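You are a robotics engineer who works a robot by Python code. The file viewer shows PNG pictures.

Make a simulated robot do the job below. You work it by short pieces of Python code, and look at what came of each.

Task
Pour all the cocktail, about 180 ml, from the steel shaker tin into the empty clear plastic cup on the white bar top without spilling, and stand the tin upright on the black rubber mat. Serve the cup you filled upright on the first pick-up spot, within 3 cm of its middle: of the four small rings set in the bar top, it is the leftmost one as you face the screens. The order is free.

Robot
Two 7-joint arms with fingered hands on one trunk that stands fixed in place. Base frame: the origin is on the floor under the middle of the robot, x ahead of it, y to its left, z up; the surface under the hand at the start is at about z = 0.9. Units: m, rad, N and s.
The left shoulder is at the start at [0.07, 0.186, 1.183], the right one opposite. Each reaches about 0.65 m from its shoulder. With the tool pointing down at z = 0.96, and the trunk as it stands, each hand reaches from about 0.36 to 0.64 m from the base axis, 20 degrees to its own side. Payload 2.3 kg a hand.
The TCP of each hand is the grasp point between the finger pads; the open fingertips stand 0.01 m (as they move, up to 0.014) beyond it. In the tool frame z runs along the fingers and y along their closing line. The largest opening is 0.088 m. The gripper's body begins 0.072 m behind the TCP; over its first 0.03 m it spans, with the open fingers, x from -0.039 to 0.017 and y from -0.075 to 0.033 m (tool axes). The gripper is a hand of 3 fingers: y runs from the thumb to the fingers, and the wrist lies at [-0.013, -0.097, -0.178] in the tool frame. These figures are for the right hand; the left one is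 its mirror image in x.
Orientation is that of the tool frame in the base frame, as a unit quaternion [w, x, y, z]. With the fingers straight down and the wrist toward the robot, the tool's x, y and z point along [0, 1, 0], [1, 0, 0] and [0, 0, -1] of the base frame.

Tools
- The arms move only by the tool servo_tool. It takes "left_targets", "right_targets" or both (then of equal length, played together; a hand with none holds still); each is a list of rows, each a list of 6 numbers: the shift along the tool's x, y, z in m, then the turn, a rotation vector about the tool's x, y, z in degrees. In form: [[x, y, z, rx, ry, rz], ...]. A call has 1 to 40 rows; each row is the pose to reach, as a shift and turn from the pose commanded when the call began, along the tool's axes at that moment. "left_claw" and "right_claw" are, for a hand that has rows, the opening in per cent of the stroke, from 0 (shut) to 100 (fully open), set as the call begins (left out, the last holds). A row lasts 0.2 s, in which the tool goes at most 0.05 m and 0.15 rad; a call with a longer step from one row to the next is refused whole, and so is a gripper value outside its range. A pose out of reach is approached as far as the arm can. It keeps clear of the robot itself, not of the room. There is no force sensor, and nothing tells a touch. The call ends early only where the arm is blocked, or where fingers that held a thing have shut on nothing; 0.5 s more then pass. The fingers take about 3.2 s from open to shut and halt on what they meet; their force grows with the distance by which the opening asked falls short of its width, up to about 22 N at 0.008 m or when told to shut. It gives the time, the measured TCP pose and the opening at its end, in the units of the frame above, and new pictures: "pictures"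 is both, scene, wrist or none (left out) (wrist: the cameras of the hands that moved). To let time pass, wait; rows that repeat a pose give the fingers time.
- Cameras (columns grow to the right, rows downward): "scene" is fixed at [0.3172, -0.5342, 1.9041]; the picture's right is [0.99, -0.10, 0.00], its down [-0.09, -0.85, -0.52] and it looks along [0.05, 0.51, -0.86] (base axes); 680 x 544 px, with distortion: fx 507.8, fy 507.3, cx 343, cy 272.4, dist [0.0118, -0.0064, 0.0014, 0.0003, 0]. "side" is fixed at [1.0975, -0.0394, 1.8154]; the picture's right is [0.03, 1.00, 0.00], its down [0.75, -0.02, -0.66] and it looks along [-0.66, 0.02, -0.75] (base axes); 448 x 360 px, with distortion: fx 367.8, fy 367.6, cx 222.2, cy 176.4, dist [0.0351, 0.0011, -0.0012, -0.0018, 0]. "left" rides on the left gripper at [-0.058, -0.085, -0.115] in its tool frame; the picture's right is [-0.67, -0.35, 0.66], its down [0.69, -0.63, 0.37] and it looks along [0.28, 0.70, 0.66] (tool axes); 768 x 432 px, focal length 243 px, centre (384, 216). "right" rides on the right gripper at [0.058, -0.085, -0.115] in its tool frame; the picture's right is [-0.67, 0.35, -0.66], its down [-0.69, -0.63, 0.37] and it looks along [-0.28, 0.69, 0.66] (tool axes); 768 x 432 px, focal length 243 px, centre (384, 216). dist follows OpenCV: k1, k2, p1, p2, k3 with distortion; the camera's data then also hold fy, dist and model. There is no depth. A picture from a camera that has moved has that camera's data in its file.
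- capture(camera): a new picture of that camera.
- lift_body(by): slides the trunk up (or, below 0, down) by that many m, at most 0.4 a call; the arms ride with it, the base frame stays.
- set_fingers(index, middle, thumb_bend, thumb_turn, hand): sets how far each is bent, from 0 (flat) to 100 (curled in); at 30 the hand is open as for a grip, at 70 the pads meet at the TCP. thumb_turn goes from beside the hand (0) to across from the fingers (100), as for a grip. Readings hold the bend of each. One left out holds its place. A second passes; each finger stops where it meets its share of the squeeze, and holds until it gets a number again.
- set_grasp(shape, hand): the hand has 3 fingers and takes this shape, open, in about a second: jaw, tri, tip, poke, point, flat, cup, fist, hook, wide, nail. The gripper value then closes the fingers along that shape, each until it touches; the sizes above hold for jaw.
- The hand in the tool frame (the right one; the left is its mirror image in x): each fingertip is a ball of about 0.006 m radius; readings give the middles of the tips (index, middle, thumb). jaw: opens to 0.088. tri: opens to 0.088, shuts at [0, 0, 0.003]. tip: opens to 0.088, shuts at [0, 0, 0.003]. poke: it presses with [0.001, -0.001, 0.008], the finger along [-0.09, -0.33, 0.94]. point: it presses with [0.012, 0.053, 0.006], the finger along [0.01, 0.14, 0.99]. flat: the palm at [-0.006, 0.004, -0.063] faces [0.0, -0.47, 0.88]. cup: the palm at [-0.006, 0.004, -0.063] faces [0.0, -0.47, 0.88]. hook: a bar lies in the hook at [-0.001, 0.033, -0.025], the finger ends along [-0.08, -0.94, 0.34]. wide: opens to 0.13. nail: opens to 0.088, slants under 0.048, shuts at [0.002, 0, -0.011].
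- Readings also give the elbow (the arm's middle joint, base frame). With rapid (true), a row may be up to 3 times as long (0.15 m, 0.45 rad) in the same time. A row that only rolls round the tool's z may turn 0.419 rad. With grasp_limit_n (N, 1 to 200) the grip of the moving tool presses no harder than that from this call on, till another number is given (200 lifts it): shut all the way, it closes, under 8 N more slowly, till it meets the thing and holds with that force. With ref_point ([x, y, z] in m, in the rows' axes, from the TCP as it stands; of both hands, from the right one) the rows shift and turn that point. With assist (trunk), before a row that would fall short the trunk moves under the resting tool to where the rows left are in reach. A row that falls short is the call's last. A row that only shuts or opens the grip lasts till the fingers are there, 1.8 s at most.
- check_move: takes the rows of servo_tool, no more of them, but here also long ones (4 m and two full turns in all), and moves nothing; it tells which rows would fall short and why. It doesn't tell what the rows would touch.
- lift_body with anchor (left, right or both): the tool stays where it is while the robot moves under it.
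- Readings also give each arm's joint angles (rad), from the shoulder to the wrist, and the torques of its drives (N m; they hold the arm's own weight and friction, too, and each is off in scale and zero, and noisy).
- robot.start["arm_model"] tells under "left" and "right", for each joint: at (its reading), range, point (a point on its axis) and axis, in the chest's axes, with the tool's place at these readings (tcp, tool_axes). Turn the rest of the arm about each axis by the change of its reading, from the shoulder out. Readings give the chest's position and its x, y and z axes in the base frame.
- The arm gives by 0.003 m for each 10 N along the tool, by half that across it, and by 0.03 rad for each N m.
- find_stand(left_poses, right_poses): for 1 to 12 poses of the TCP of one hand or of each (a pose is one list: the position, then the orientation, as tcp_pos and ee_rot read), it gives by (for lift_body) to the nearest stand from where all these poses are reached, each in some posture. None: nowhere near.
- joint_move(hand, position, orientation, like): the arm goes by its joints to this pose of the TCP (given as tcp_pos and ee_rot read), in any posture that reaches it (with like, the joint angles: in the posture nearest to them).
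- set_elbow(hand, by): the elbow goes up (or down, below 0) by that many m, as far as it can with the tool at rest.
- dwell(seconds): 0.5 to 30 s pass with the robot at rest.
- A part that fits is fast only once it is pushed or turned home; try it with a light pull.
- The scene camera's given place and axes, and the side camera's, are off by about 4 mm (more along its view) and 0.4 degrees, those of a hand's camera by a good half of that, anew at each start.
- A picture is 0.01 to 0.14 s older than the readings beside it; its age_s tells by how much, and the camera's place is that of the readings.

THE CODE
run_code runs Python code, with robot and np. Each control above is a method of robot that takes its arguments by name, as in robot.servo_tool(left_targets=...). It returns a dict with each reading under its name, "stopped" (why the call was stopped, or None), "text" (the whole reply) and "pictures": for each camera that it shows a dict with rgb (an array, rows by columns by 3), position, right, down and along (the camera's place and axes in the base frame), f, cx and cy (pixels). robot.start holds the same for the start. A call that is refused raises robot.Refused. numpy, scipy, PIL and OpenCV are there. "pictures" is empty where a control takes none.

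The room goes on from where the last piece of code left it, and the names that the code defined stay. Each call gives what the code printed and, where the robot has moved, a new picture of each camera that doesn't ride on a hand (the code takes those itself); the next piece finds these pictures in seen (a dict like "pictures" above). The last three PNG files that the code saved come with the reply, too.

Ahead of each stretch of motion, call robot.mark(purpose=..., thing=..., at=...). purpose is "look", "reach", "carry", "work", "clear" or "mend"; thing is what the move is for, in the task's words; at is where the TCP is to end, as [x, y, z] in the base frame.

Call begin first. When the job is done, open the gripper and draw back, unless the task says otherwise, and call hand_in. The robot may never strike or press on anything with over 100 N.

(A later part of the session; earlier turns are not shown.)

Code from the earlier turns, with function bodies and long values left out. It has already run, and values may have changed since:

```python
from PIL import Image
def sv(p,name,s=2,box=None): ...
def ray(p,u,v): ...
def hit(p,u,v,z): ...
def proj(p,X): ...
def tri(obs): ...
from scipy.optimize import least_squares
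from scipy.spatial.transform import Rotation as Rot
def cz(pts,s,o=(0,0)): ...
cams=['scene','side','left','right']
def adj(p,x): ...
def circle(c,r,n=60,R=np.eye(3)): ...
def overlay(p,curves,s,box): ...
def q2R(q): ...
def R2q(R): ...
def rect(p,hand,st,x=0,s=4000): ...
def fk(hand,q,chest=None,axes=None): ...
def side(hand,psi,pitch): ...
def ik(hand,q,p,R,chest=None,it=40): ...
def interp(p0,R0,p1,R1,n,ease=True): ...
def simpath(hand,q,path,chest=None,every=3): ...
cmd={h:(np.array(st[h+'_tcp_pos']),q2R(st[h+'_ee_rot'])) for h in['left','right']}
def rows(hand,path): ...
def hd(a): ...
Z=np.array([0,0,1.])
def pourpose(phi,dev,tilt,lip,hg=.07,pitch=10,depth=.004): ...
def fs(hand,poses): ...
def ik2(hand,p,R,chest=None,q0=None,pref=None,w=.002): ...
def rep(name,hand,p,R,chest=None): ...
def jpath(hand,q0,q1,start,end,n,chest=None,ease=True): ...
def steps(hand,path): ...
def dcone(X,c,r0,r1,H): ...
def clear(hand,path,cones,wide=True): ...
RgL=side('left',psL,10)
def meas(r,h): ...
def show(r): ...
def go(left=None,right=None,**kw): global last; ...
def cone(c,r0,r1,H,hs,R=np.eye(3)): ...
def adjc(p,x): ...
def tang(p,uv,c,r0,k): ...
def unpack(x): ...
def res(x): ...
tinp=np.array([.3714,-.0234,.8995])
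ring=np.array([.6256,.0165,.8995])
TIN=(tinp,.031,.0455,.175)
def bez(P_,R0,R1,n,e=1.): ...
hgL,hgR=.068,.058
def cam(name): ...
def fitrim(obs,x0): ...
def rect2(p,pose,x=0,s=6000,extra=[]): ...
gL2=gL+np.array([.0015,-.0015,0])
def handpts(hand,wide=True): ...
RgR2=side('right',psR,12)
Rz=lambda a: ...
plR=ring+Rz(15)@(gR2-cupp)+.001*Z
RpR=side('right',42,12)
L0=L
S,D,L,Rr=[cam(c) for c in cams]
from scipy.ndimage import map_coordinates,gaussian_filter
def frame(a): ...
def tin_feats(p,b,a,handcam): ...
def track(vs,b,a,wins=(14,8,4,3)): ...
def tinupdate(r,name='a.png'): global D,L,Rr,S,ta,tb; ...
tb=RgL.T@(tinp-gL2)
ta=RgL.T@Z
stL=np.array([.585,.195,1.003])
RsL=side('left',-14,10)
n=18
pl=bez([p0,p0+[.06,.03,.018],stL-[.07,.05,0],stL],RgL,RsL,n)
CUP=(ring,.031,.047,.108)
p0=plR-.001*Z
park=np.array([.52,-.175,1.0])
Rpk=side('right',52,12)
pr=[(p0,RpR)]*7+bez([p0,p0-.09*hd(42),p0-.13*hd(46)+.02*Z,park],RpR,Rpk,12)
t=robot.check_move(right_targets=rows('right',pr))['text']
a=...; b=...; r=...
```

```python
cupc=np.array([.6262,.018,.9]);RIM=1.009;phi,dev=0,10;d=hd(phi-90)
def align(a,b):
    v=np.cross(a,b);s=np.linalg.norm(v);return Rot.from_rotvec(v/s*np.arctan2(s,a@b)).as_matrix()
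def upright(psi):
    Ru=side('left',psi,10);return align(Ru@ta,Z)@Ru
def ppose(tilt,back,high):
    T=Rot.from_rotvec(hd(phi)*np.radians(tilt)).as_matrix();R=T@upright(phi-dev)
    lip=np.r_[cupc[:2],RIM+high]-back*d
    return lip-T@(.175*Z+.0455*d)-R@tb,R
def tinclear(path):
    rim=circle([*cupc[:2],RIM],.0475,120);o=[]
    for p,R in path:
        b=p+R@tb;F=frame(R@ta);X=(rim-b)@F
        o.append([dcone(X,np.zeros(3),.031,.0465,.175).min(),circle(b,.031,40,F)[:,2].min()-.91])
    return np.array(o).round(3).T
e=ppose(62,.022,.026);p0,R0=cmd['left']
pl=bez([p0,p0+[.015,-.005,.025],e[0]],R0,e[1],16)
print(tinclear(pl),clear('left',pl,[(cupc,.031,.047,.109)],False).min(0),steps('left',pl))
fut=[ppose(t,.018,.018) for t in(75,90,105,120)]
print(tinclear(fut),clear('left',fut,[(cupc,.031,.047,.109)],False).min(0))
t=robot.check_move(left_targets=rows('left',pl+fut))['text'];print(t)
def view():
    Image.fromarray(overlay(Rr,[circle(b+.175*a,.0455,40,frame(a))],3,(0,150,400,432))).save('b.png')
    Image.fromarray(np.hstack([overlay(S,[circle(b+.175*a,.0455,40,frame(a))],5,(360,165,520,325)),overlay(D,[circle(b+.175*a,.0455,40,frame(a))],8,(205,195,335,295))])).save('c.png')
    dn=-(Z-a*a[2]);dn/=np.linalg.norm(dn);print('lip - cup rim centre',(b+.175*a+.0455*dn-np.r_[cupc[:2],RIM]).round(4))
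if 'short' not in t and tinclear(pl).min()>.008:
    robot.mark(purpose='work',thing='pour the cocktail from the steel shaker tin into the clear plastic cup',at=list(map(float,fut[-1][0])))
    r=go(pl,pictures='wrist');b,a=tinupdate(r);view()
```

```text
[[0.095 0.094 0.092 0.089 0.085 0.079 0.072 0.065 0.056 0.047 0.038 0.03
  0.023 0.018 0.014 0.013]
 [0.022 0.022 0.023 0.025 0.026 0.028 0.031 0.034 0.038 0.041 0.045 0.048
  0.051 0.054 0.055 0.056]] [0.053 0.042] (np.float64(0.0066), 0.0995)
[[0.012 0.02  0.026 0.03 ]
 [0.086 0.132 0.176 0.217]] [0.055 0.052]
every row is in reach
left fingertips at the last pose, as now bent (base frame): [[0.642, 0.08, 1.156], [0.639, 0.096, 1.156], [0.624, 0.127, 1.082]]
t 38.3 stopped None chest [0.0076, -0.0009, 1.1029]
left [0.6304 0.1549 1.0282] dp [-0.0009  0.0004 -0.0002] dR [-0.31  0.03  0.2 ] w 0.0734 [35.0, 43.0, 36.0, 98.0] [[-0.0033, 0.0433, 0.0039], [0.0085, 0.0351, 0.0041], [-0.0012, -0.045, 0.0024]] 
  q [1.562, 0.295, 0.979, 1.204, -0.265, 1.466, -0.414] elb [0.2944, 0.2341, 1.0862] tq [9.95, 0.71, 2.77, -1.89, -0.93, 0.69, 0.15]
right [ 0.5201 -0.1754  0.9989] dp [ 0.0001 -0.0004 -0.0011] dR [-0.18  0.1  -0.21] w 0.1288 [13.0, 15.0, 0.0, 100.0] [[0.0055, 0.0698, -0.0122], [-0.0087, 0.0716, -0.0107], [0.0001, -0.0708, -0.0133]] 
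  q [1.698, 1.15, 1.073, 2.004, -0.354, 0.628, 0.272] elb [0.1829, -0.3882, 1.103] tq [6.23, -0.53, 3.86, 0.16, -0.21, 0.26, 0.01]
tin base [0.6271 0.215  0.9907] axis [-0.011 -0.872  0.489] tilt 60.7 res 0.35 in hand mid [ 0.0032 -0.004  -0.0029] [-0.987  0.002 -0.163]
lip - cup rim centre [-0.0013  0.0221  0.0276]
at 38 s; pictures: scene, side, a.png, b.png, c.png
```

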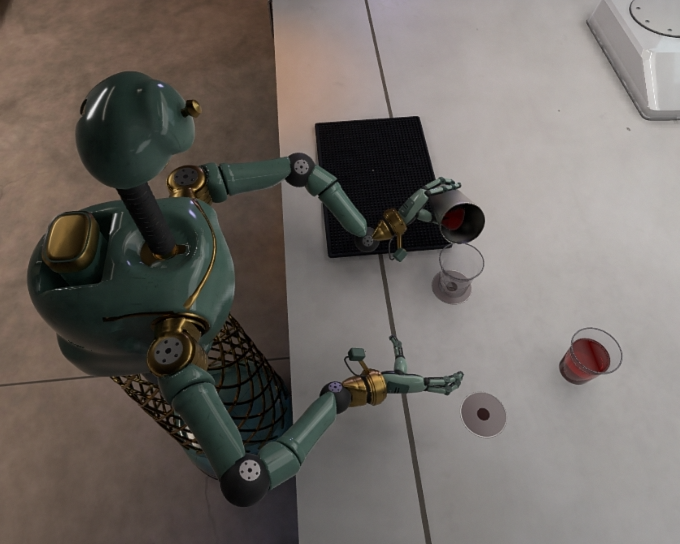

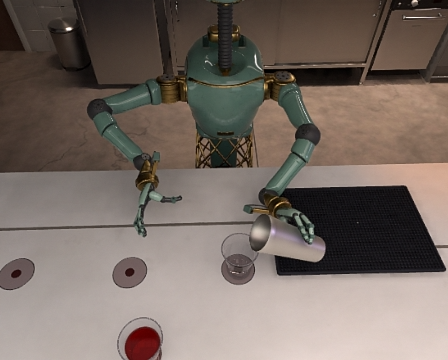

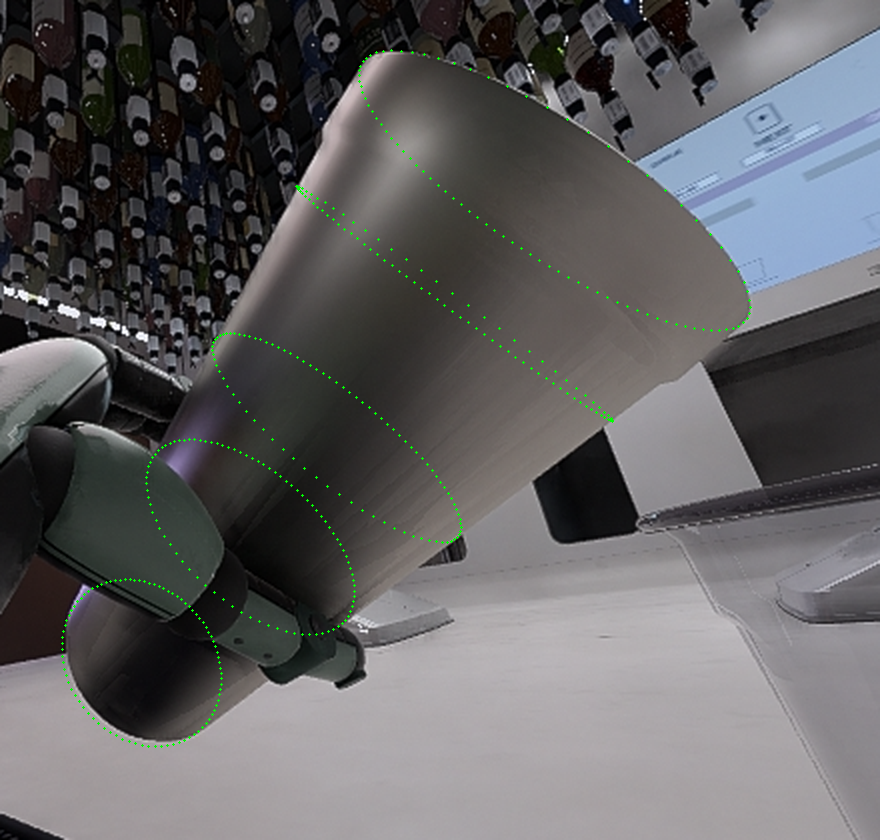

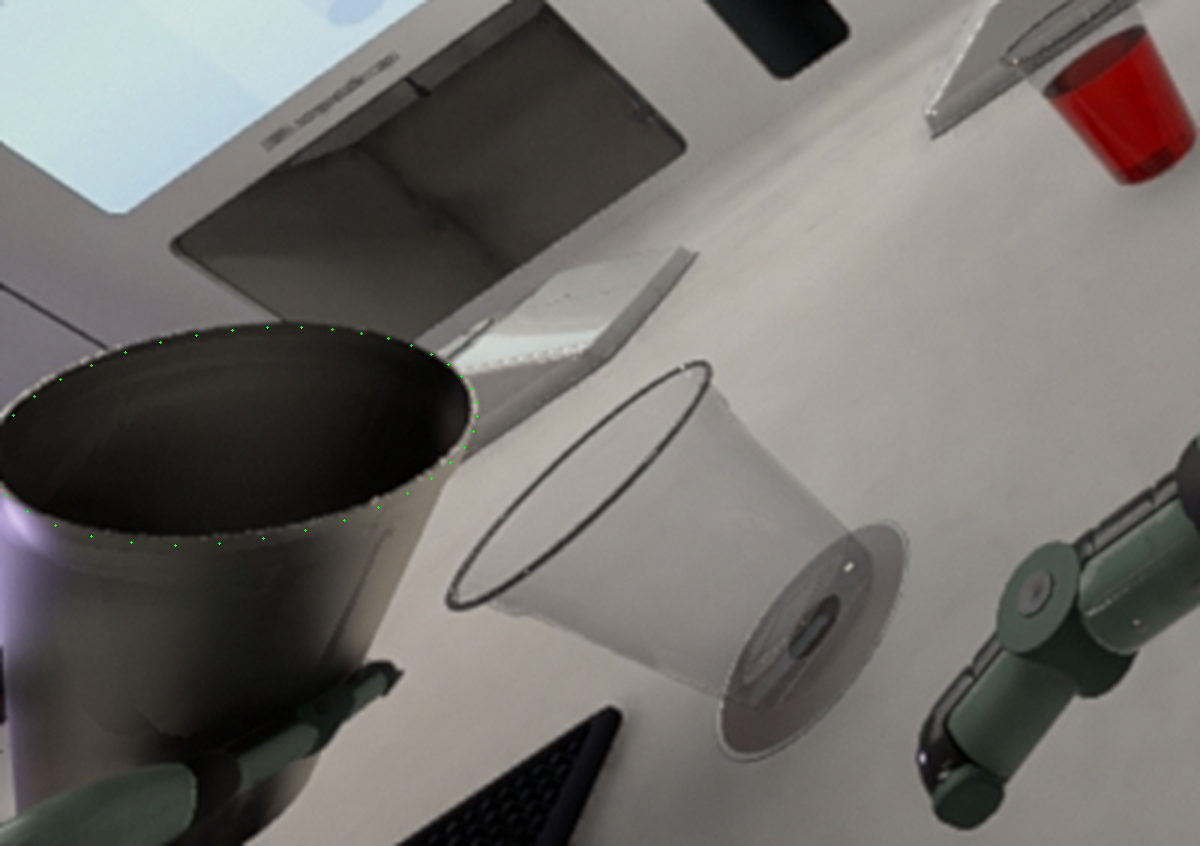

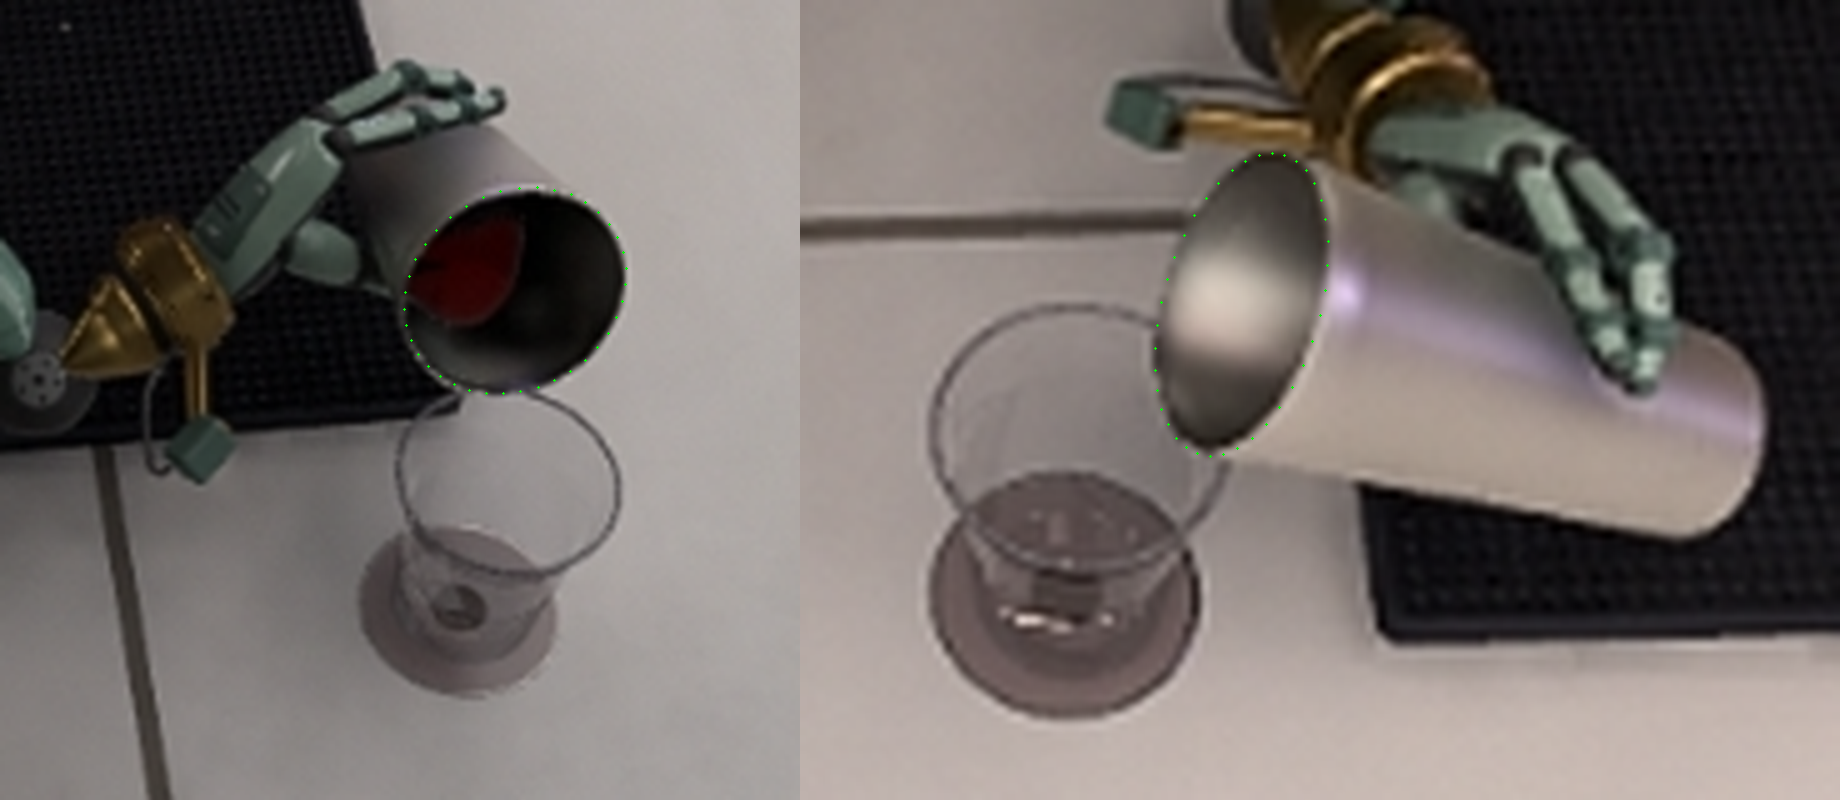

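```python
ts=np.r_[62.2,64.3,66.5,68.5,70,71,np.linspace(71.6,86,25),86.8,87.8,89.1,90.7,92.6,94.8,97.2,99.7,102]
pl=[ppose(t,np.interp(t,[61,71,86,102],[.022,.017,.017,.012]),np.interp(t,[61,71,86,102],[.0275,.019,.014,.014])) for t in ts]
print(tinclear(pl).min(1),steps('left',pl),len(pl))
t=robot.check_move(left_targets=rows('left',pl))['text'];print(t)
if 'short' not in t and tinclear(pl).min()>.007:
    r=go(pl,pictures='wrist');b,a=tinupdate(r);view();sv(L,'a.png',2)
```

```text
[0.01  0.057] (np.float64(0.0055), 0.0436) 40
every row is in reach
left fingertips at the last pose, as now bent (base frame): [[0.641, 0.112, 1.132], [0.638, 0.126, 1.128], [0.623, 0.132, 1.048]]
t 46.8 stopped None chest [0.006, -0.0012, 1.1032]
left [0.6297 0.1235 1.094 ] dp [-0.0005  0.0016  0.0016] dR [-0.19  0.07 -0.01] w 0.0796 [40.0, 41.0, 33.0, 98.0] [[-0.0045, 0.0391, 0.0039], [0.0089, 0.0368, 0.0041], [0.0, -0.0431, 0.003]] 
  q [1.826, 0.279, 0.756, 1.337, -0.351, 1.367, -0.923] elb [0.2872, 0.2366, 1.1426] tq [7.89, 0.18, 2.48, -2.48, -0.43, 0.57, 0.16]
right [ 0.5199 -0.1756  0.9989] dp [-0.0001 -0.0006 -0.0011] dR [-0.18  0.1  -0.21] w 0.1288 [13.0, 15.0, 0.0, 100.0] [[0.0055, 0.0698, -0.0122], [-0.0087, 0.0716, -0.0107], [0.0001, -0.0708, -0.0133]] 
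  q [1.693, 1.148, 1.075, 2.0, -0.358, 0.628, 0.274] elb [0.1847, -0.3863, 1.1065] tq [6.31, -0.85, 3.83, 0.1, -0.18, 0.28, 0.01]
tin base [0.6251 0.1908 1.111 ] axis [-0.001 -0.973 -0.232] tilt 103.4 res 0.48 in hand mid [ 0.0021  0.0002 -0.0045] [-0.987 -0.025 -0.158]
lip - cup rim centre [-0.0012  0.0131  0.0172]
at 47 s; pictures: scene, side, b.png, c.png, a.png
```

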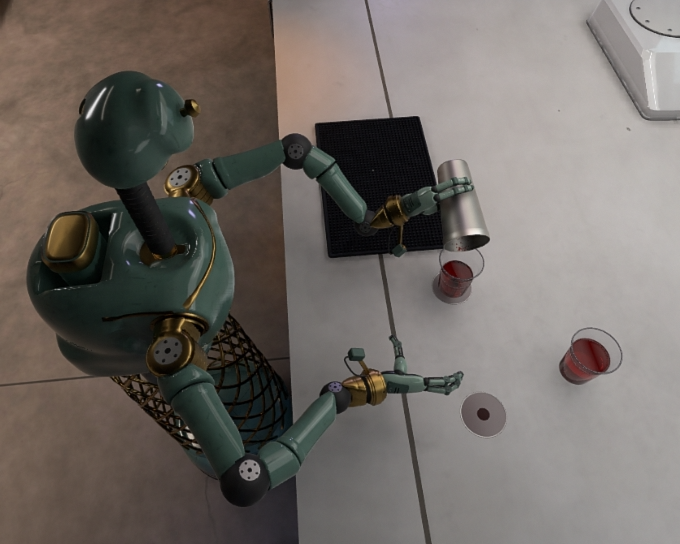

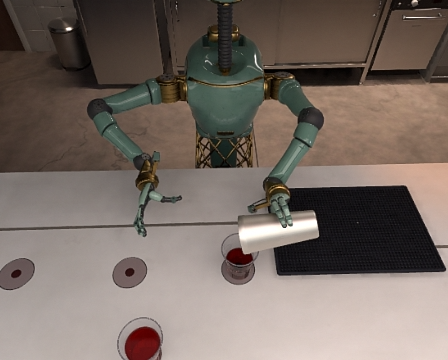

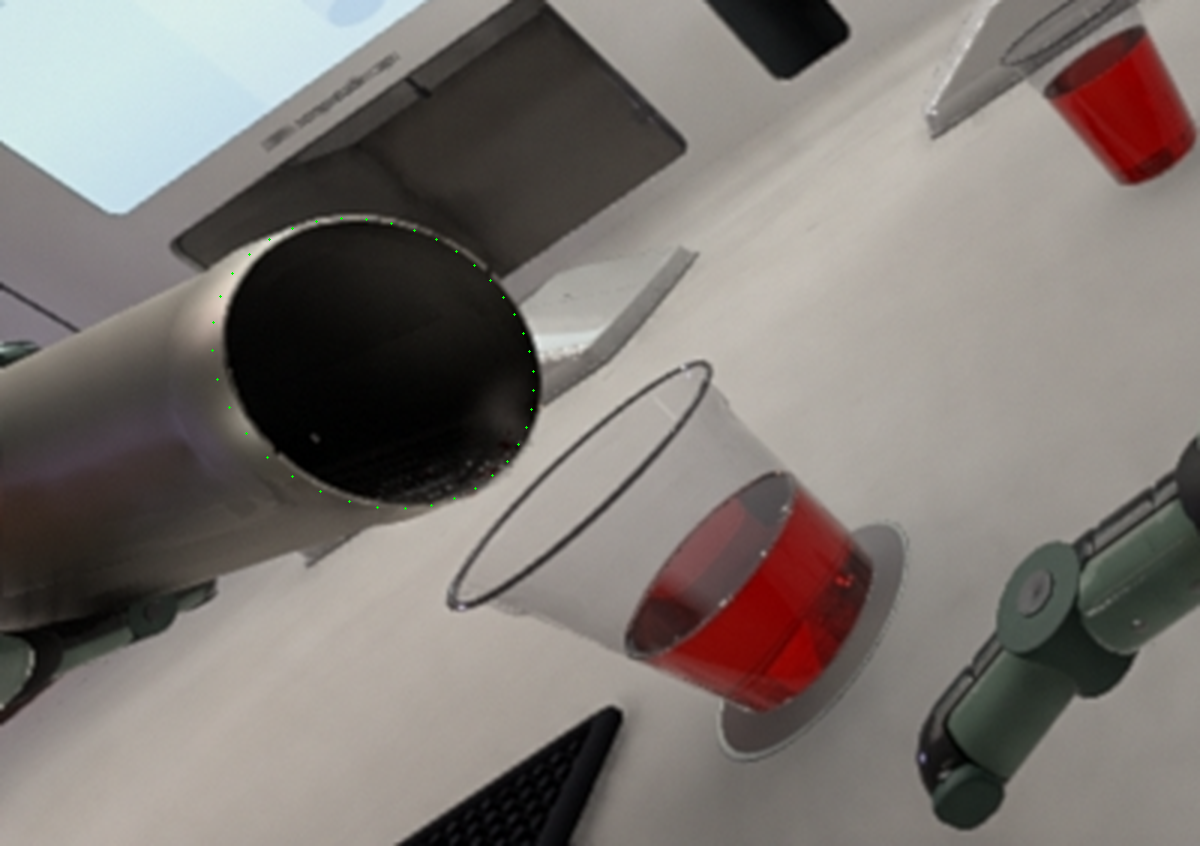

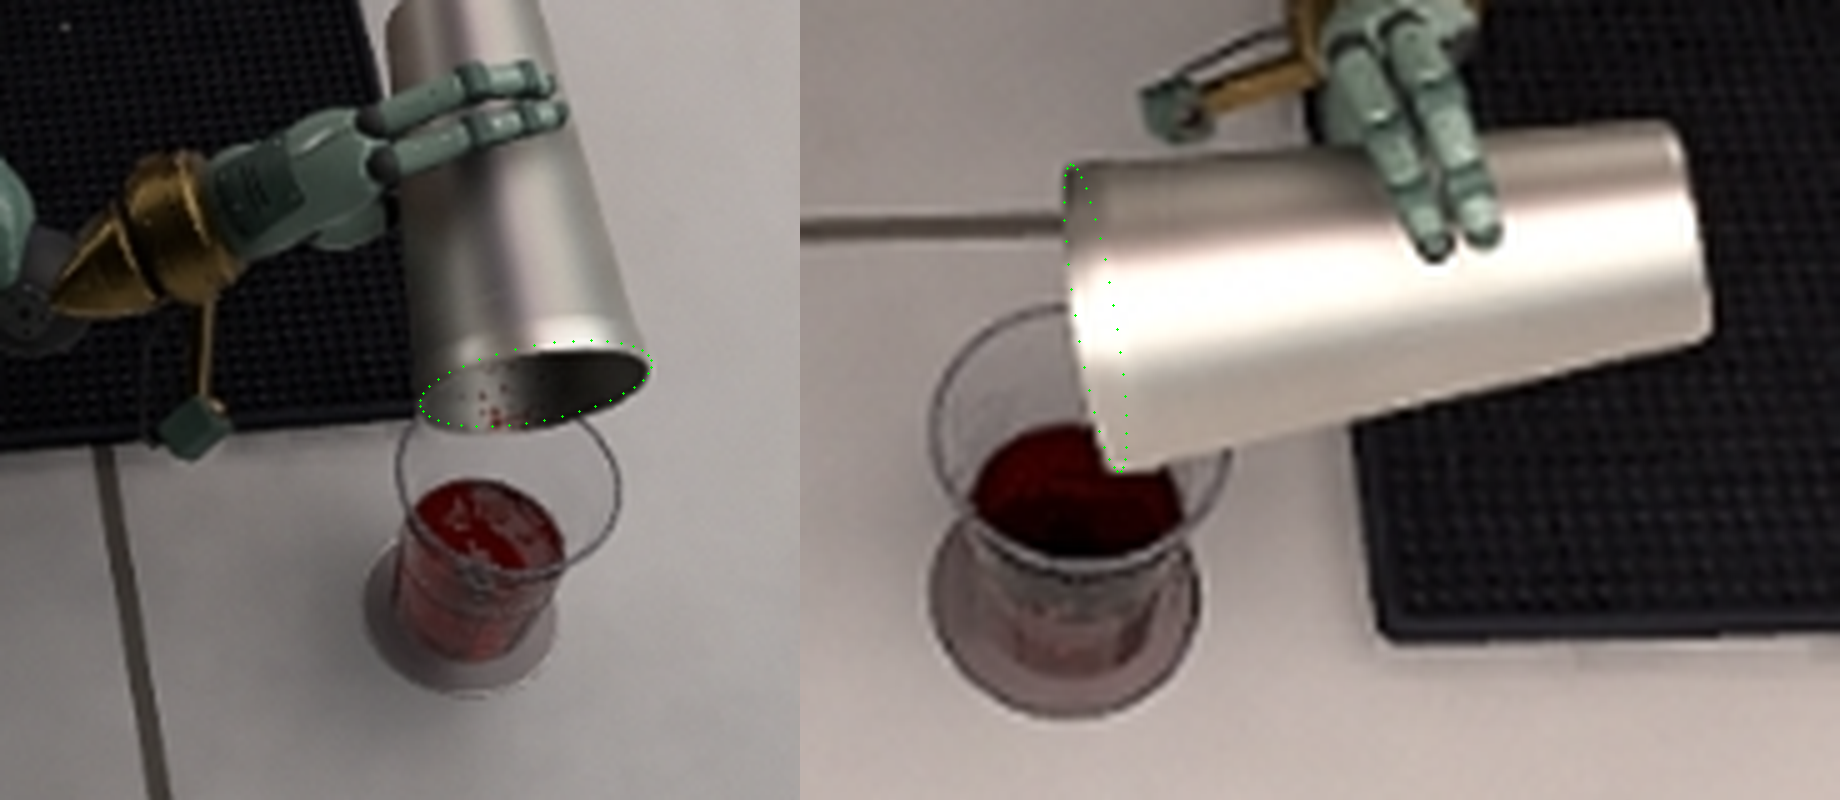

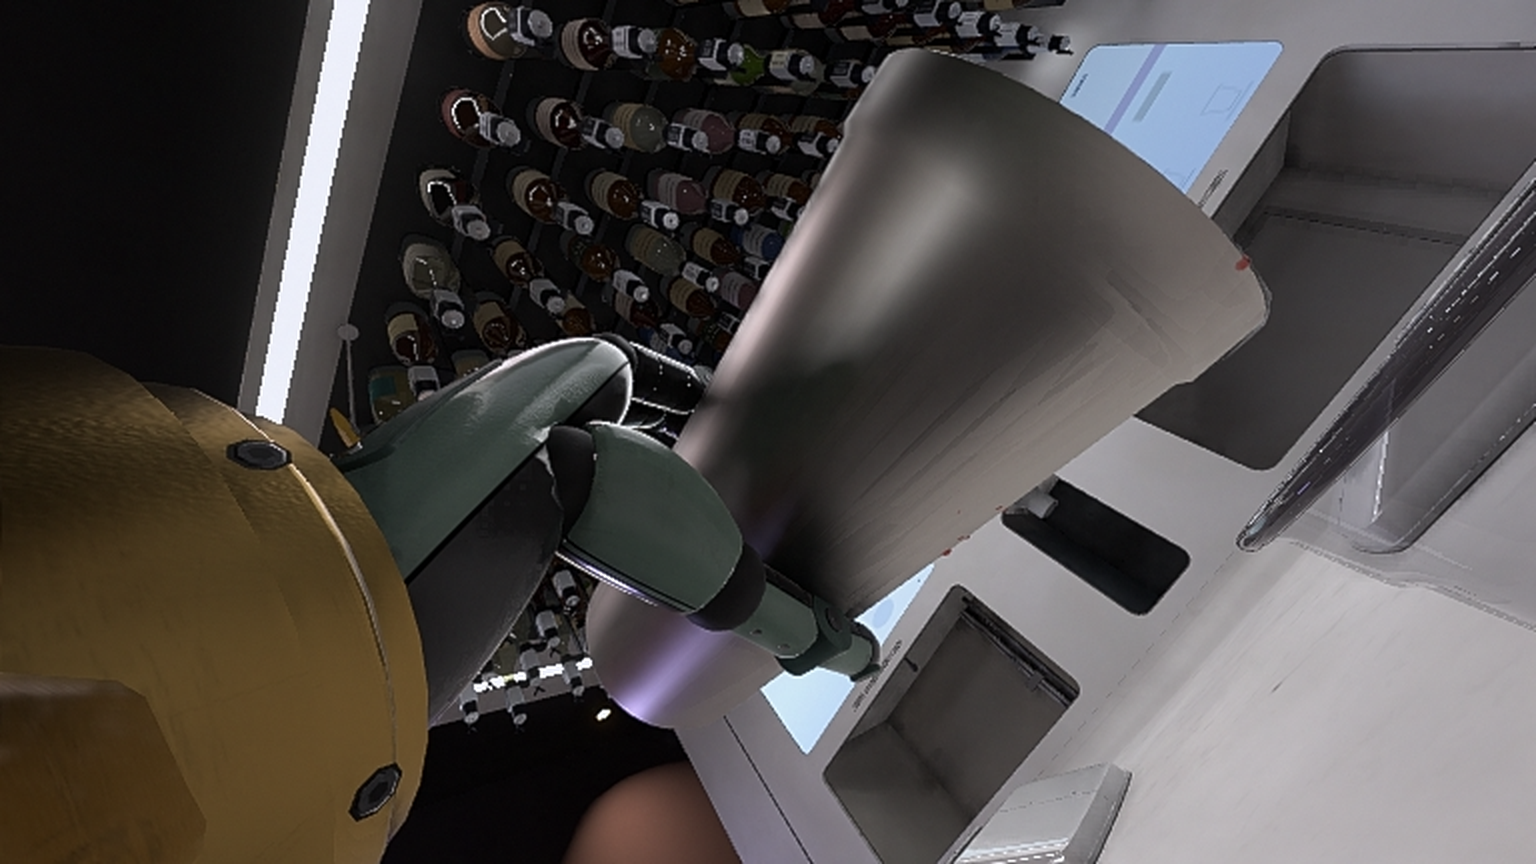

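```python
ts=[105,108,112,115.5,117.5,118]+[118]*7
pl=[ppose(t,.011,.016) for t in ts]
ts2=[116,111,104,96.5,89,81.5,74]
pl+=[ppose(t,np.interp(t,[74,118],[.018,.011]),np.interp(t,[74,100,118],[.028,.018,.016])) for t in ts2]
matp=np.array([.54,.24,.908]);psM=-25;Rm=upright(psM);pm=matp+.012*Z-Rm@tb
p0,R0=pl[-1];n=15;rv=Rot.from_matrix(Rm@R0.T).as_rotvec()
for i in range(1,n+1):
    u=i/n;s=1.35*u+.3*u*u-.65*u**3
    Q=[p0,p0+[-.005,.04,-.012],pm+[.012,-.012,.035],pm]
    while len(Q)>1:Q=[a_*(1-s)+b_*s for a_,b_ in zip(Q,Q[1:])]
    pl.append((Q[0],Rot.from_rotvec(rv*s).as_matrix()@R0))
print(tinclear(pl),steps('left',pl),len(pl),clear('left',pl,[(cupc,.031,.047,.109)],False).min(0))
t=robot.check_move(left_targets=rows('left',pl))['text'];print(t)
if 'short' not in t and tinclear(pl).min()>.007:
    r=go(pl[:10],pictures='wrist');sv(cam('left'),'b.png',1.5)
    robot.mark(purpose='carry',thing='steel shaker tin to the black rubber mat',at=list(map(float,pm-.012*Z)))
    r=go(pl[12:],pictures='wrist');b,a=tinupdate(r);sv(Rr,'c.png',3,(0,150,400,432))
```

```text
[[0.027 0.028 0.03  0.03  0.03  0.03  0.03  0.03  0.03  0.03  0.03  0.03
  0.03  0.03  0.03  0.027 0.025 0.024 0.022 0.021 0.03  0.04  0.052 0.066
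  0.08  0.094 0.107 0.118 0.128 0.136 0.142 0.146 0.149 0.151 0.152]
 [0.174 0.183 0.194 0.203 0.209 0.21  0.21  0.21  0.21  0.21  0.21  0.21
  0.21  0.205 0.192 0.173 0.153 0.133 0.113 0.093 0.083 0.074 0.065 0.056
  0.049 0.042 0.036 0.03  0.025 0.021 0.017 0.014 0.012 0.01  0.01 ]] (np.float64(0.0143), 0.1309) 35 [0.052 0.058]
every row is in reach
left fingertips at the last pose, as now bent (base frame): [[0.563, 0.272, 0.992], [0.56, 0.271, 0.978], [0.527, 0.199, 0.99]]
t 50.6 stopped None chest [0.0061, -0.0012, 1.1032]
left [0.6305 0.1031 1.1144] dp [-0.0003  0.0018  0.0005] dR [-0.05  0.05  0.06] w 0.0798 [40.0, 41.0, 33.0, 98.0] [[-0.0045, 0.0391, 0.0039], [0.008, 0.0369, 0.004], [0.0, -0.0431, 0.003]] 
  q [1.932, 0.234, 0.677, 1.354, -0.344, 1.272, -1.086] elb [0.2877, 0.2272, 1.1673] tq [8.32, 0.79, 2.29, -2.57, -0.39, 0.71, 0.11]
right [ 0.52   -0.1756  0.9989] dp [ 0.     -0.0006 -0.0011] dR [-0.18  0.1  -0.21] w 0.1288 [13.0, 15.0, 0.0, 100.0] [[0.0055, 0.0698, -0.0122], [-0.0087, 0.0716, -0.0107], [0.0001, -0.0708, -0.0133]] 
  q [1.695, 1.147, 1.075, 2.0, -0.356, 0.628, 0.274] elb [0.1847, -0.3863, 1.1065] tq [6.22, -0.46, 3.82, 0.12, -0.21, 0.26, 0.01]
t 56.1 stopped None chest [0.0059, -0.0008, 1.1028]
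left [0.5416 0.238  0.9886] dp [-0.0026  0.0001 -0.0008] dR [0.12 0.18 0.2 ] w 0.0728 [39.0, 41.0, 34.0, 99.0] [[-0.0045, 0.0391, 0.0039], [0.0097, 0.0382, 0.0029], [0.0014, -0.0426, 0.0029]] 
  q [1.527, 1.038, 1.201, 1.96, -0.19, 1.155, 0.262] elb [0.2017, 0.3707, 1.0903] tq [6.54, 0.22, 3.66, -0.42, -0.76, 0.3, 0.06]
right [ 0.5194 -0.1743  0.9982] dp [-0.0006  0.0007 -0.0018] dR [-0.22 -0.02 -0.31] w 0.1288 [13.0, 15.0, 0.0, 100.0] [[0.0055, 0.0698, -0.0122], [-0.0087, 0.0716, -0.0107], [0.0001, -0.0708, -0.0133]] 
  q [1.693, 1.145, 1.075, 1.995, -0.358, 0.625, 0.278] elb [0.1839, -0.3852, 1.1054] tq [6.13, -0.41, 3.86, 0.1, -0.2, 0.24, 0.02]
tin base [0.5372 0.2381 0.9194] axis [0.014 0.001 1.   ] tilt 0.8 res 0.26 in hand mid [ 0.0018 -0.0012 -0.0029] [-0.989 -0.018 -0.15 ]
at 56 s; pictures: scene, side, b.png, a.png, c.png
```

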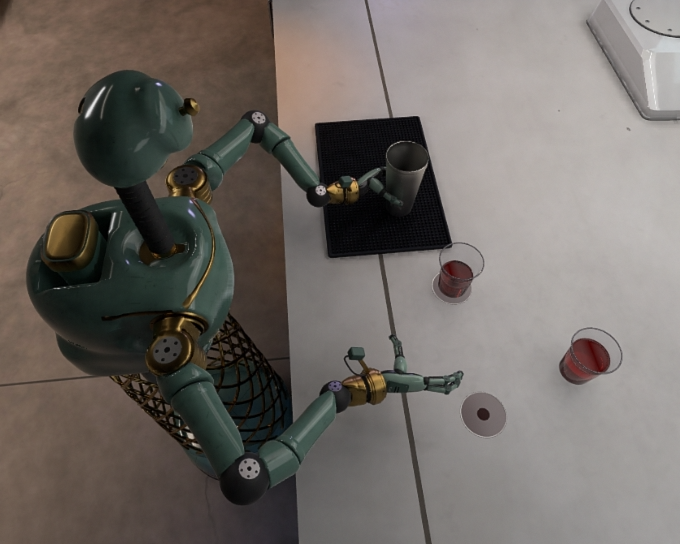

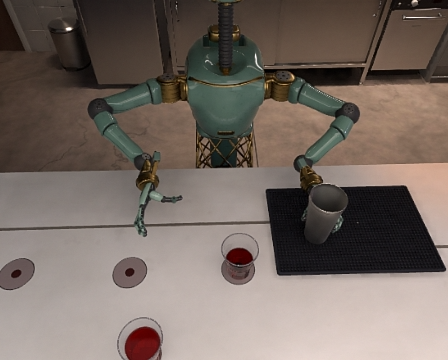

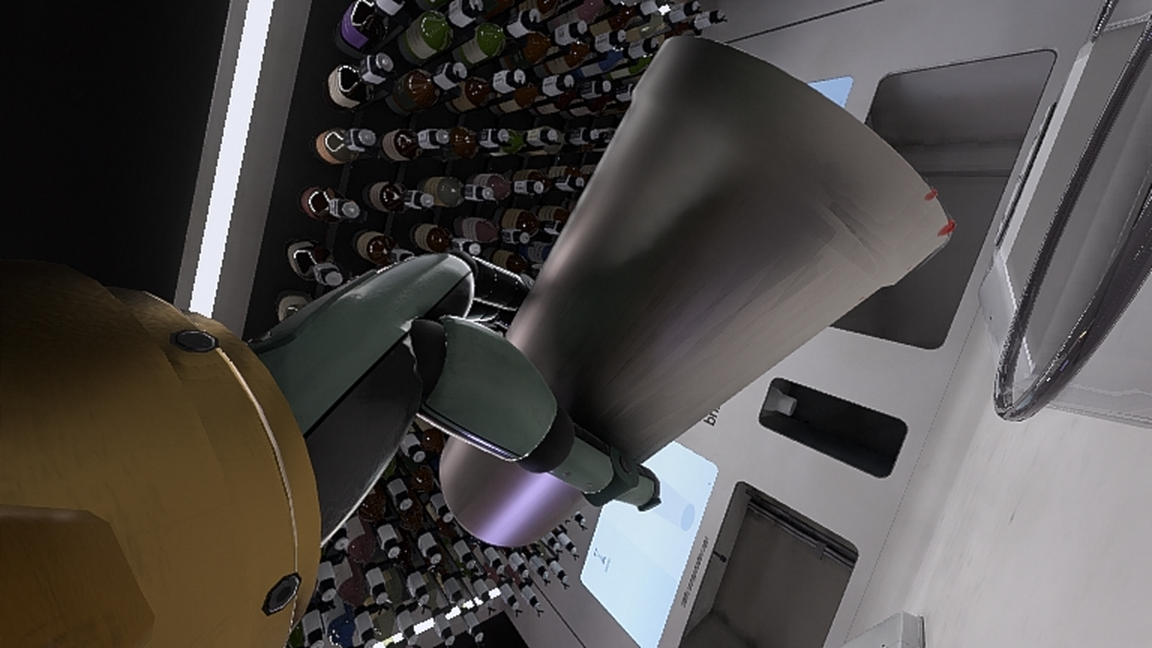

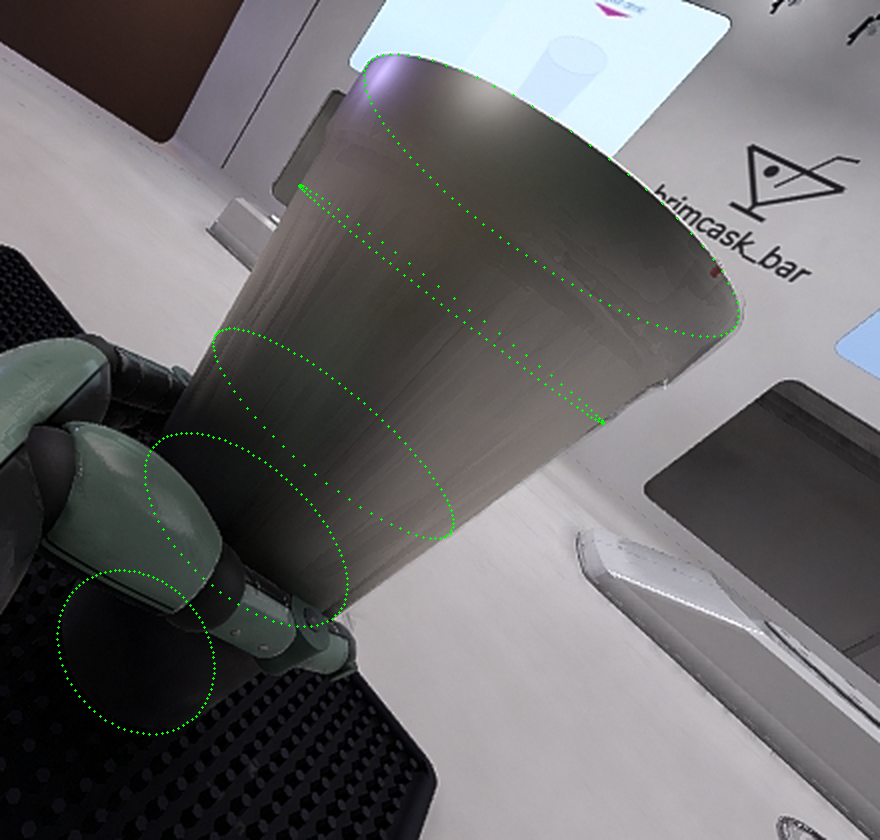

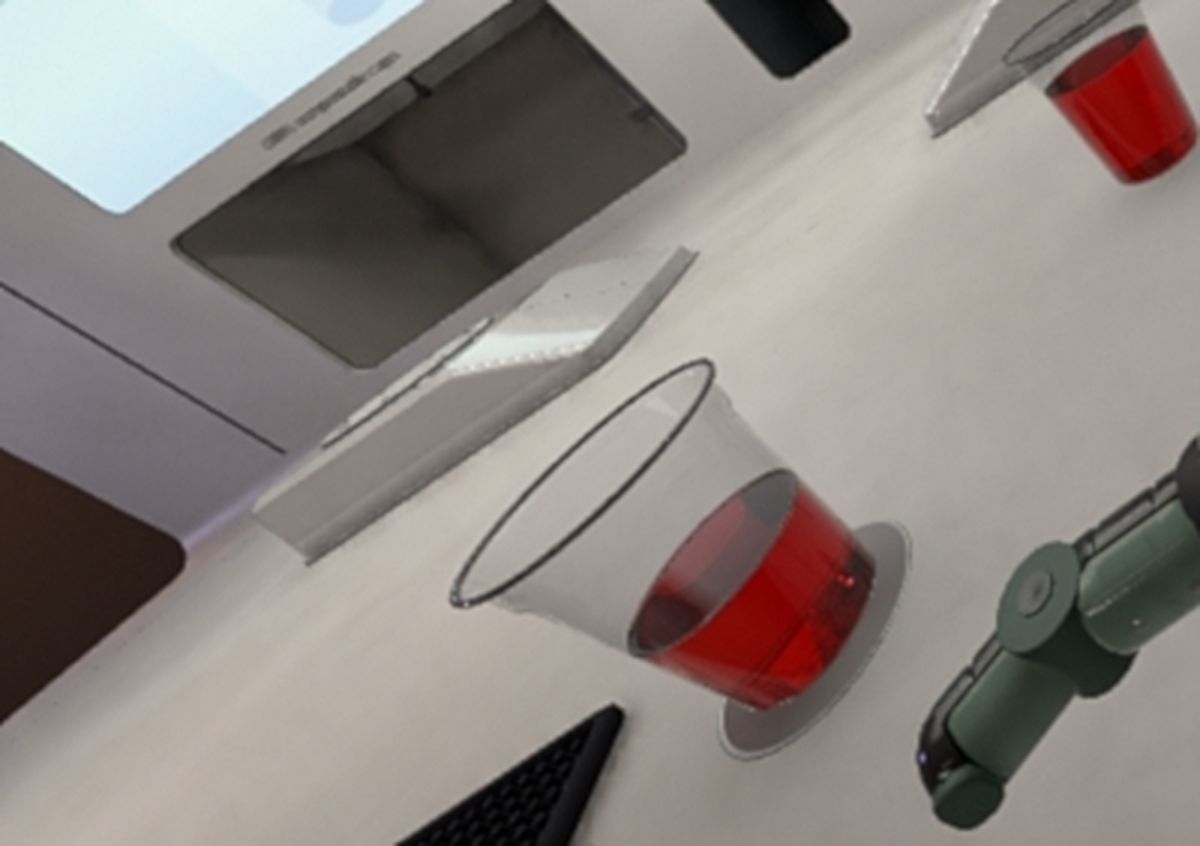

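```python
def bright(p,g=.5):
    q=dict(p);q['rgb']=(255*(np.asarray(p['rgb'])/255.)**g).astype('uint8');return q
def seg(a,b,n=80):return np.linspace(a,b,n)
cv=[]
for z in[.8995,.909]:cv+=[seg([.5,.1205,z],[.649,.1205,z]),seg([.649,.1205,z],[.649,.3,z])]
Image.fromarray(overlay(bright(Rr),cv,12,(125,372,225,432))).save('a.png')
cv=[]
for z in[.8995,.909]:cv+=[seg([.42,.1205,z],[.649,.1205,z]),seg([.649,.1205,z],[.649,.3,z])]
Image.fromarray(overlay(bright(L0),cv,8,(60,70,220,210))).save('b.png')
```

```text
at 56 s; pictures: a.png, b.png
```

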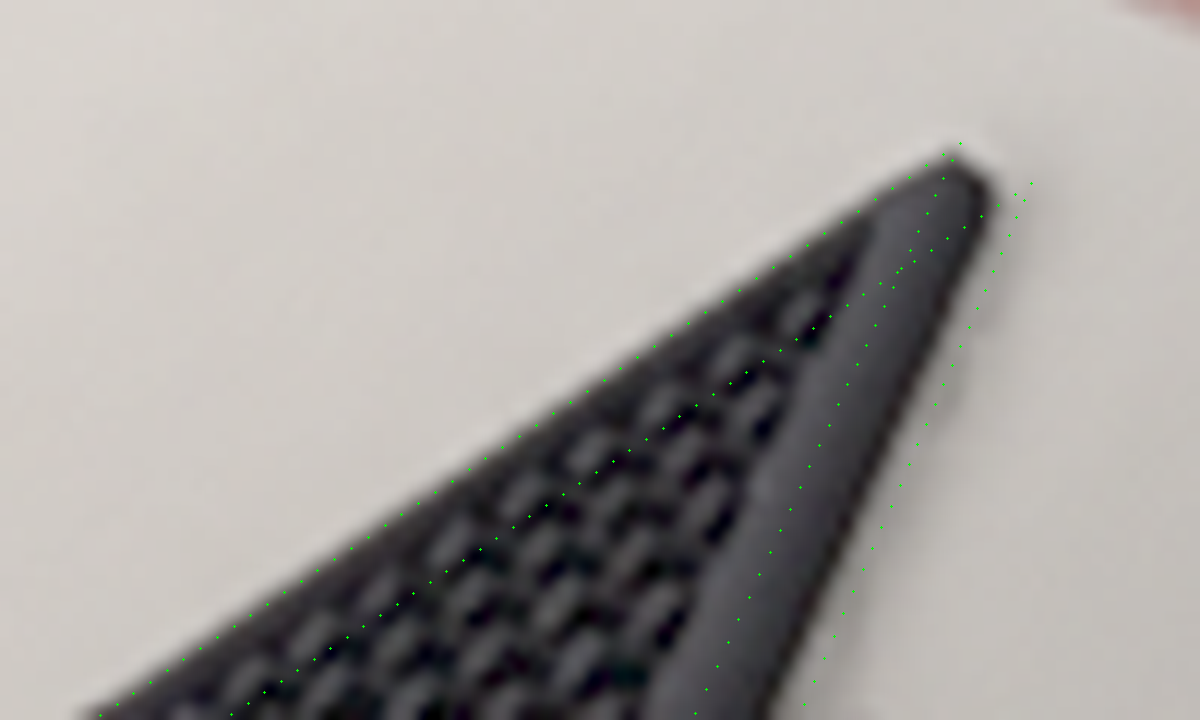

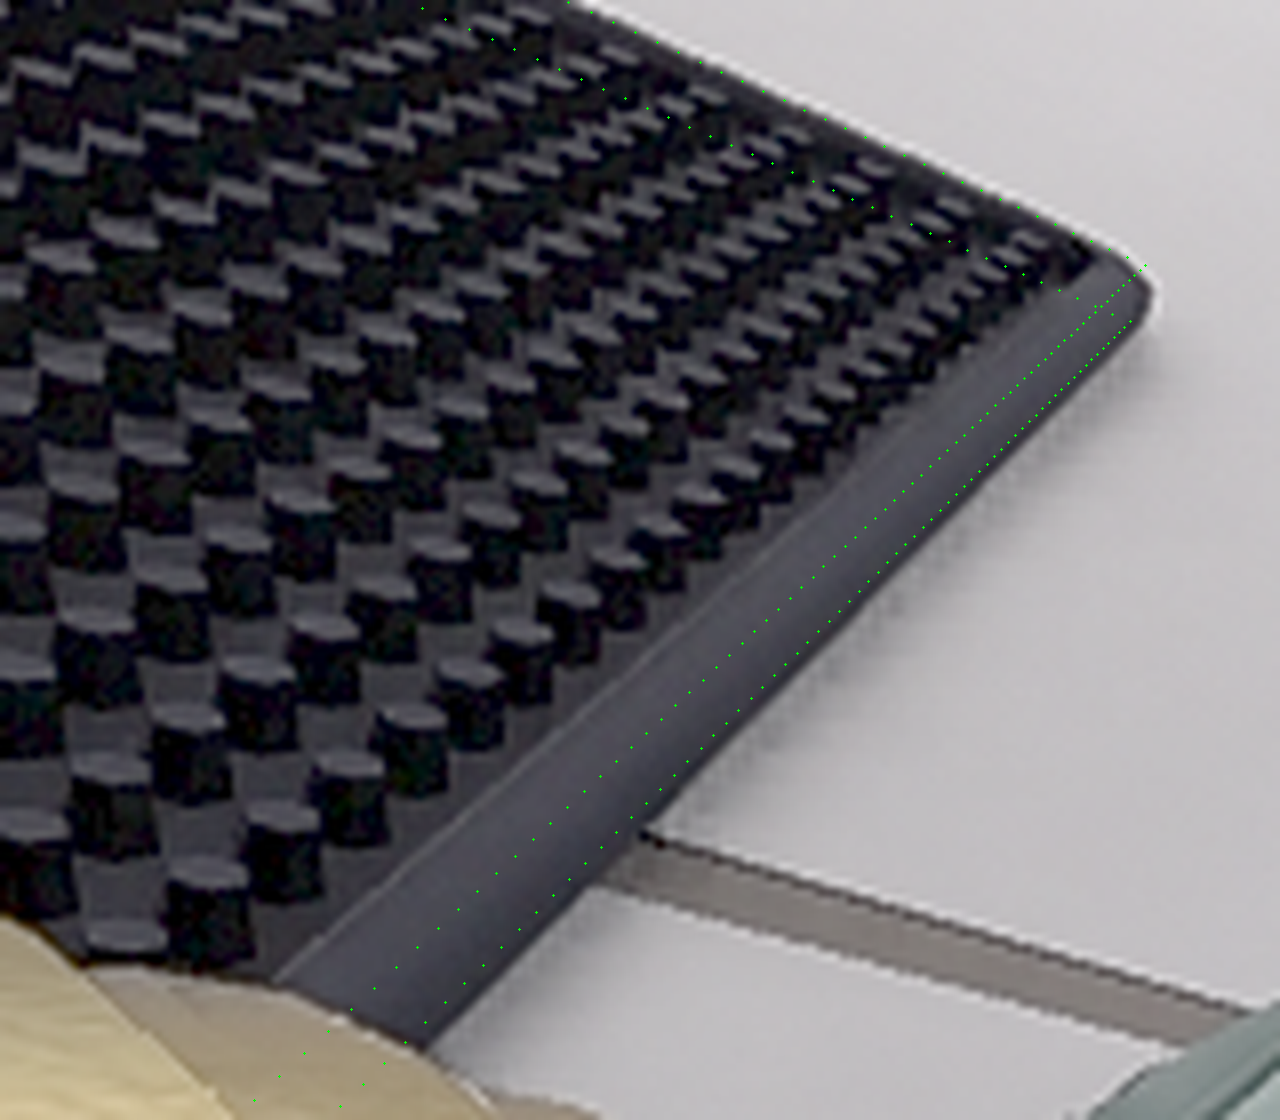

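```python
Rm2=upright(psM);pd=pm-.0125*Z
r=go(bez([pm,pd],Rm,Rm2,5),pictures='wrist');b,a=tinupdate(r);sv(bright(L),'b.png',5,(260,240,480,420))
```

```text
t 58.4 stopped None chest [0.0048, -0.0004, 1.102]
left [0.5426 0.2398 0.979 ] dp [-0.0016  0.0019  0.0021] dR [0.08 0.19 0.27] w 0.0728 [39.0, 41.0, 34.0, 99.0] [[-0.0045, 0.0391, 0.0039], [0.0097, 0.0382, 0.0029], [0.0002, -0.0419, 0.0035]] 
  q [1.491, 1.021, 1.189, 1.925, -0.243, 1.157, 0.309] elb [0.2064, 0.3681, 1.0821] tq [4.05, 0.26, 1.89, -0.51, -0.04, -0.08, 0.03]
right [ 0.5191 -0.1753  1.0004] dp [-0.0009 -0.0003  0.0004] dR [-0.22 -0.02 -0.31] w 0.1288 [13.0, 15.0, 0.0, 100.0] [[0.0055, 0.0698, -0.0122], [-0.0087, 0.0716, -0.0107], [0.0001, -0.0708, -0.0133]] 
  q [1.691, 1.143, 1.075, 1.991, -0.358, 0.623, 0.279] elb [0.1853, -0.386, 1.1028] tq [5.65, -1.0, 3.92, -0.05, -0.21, 0.21, 0.05]
tin base [0.5385 0.2399 0.9094] axis [-0.001 -0.001  1.   ] tilt 0.1 res 0.27 in hand mid [ 0.0022 -0.0016 -0.0034] [-0.988 -0.019 -0.154]
at 58 s; pictures: scene, side, a.png, b.png
```

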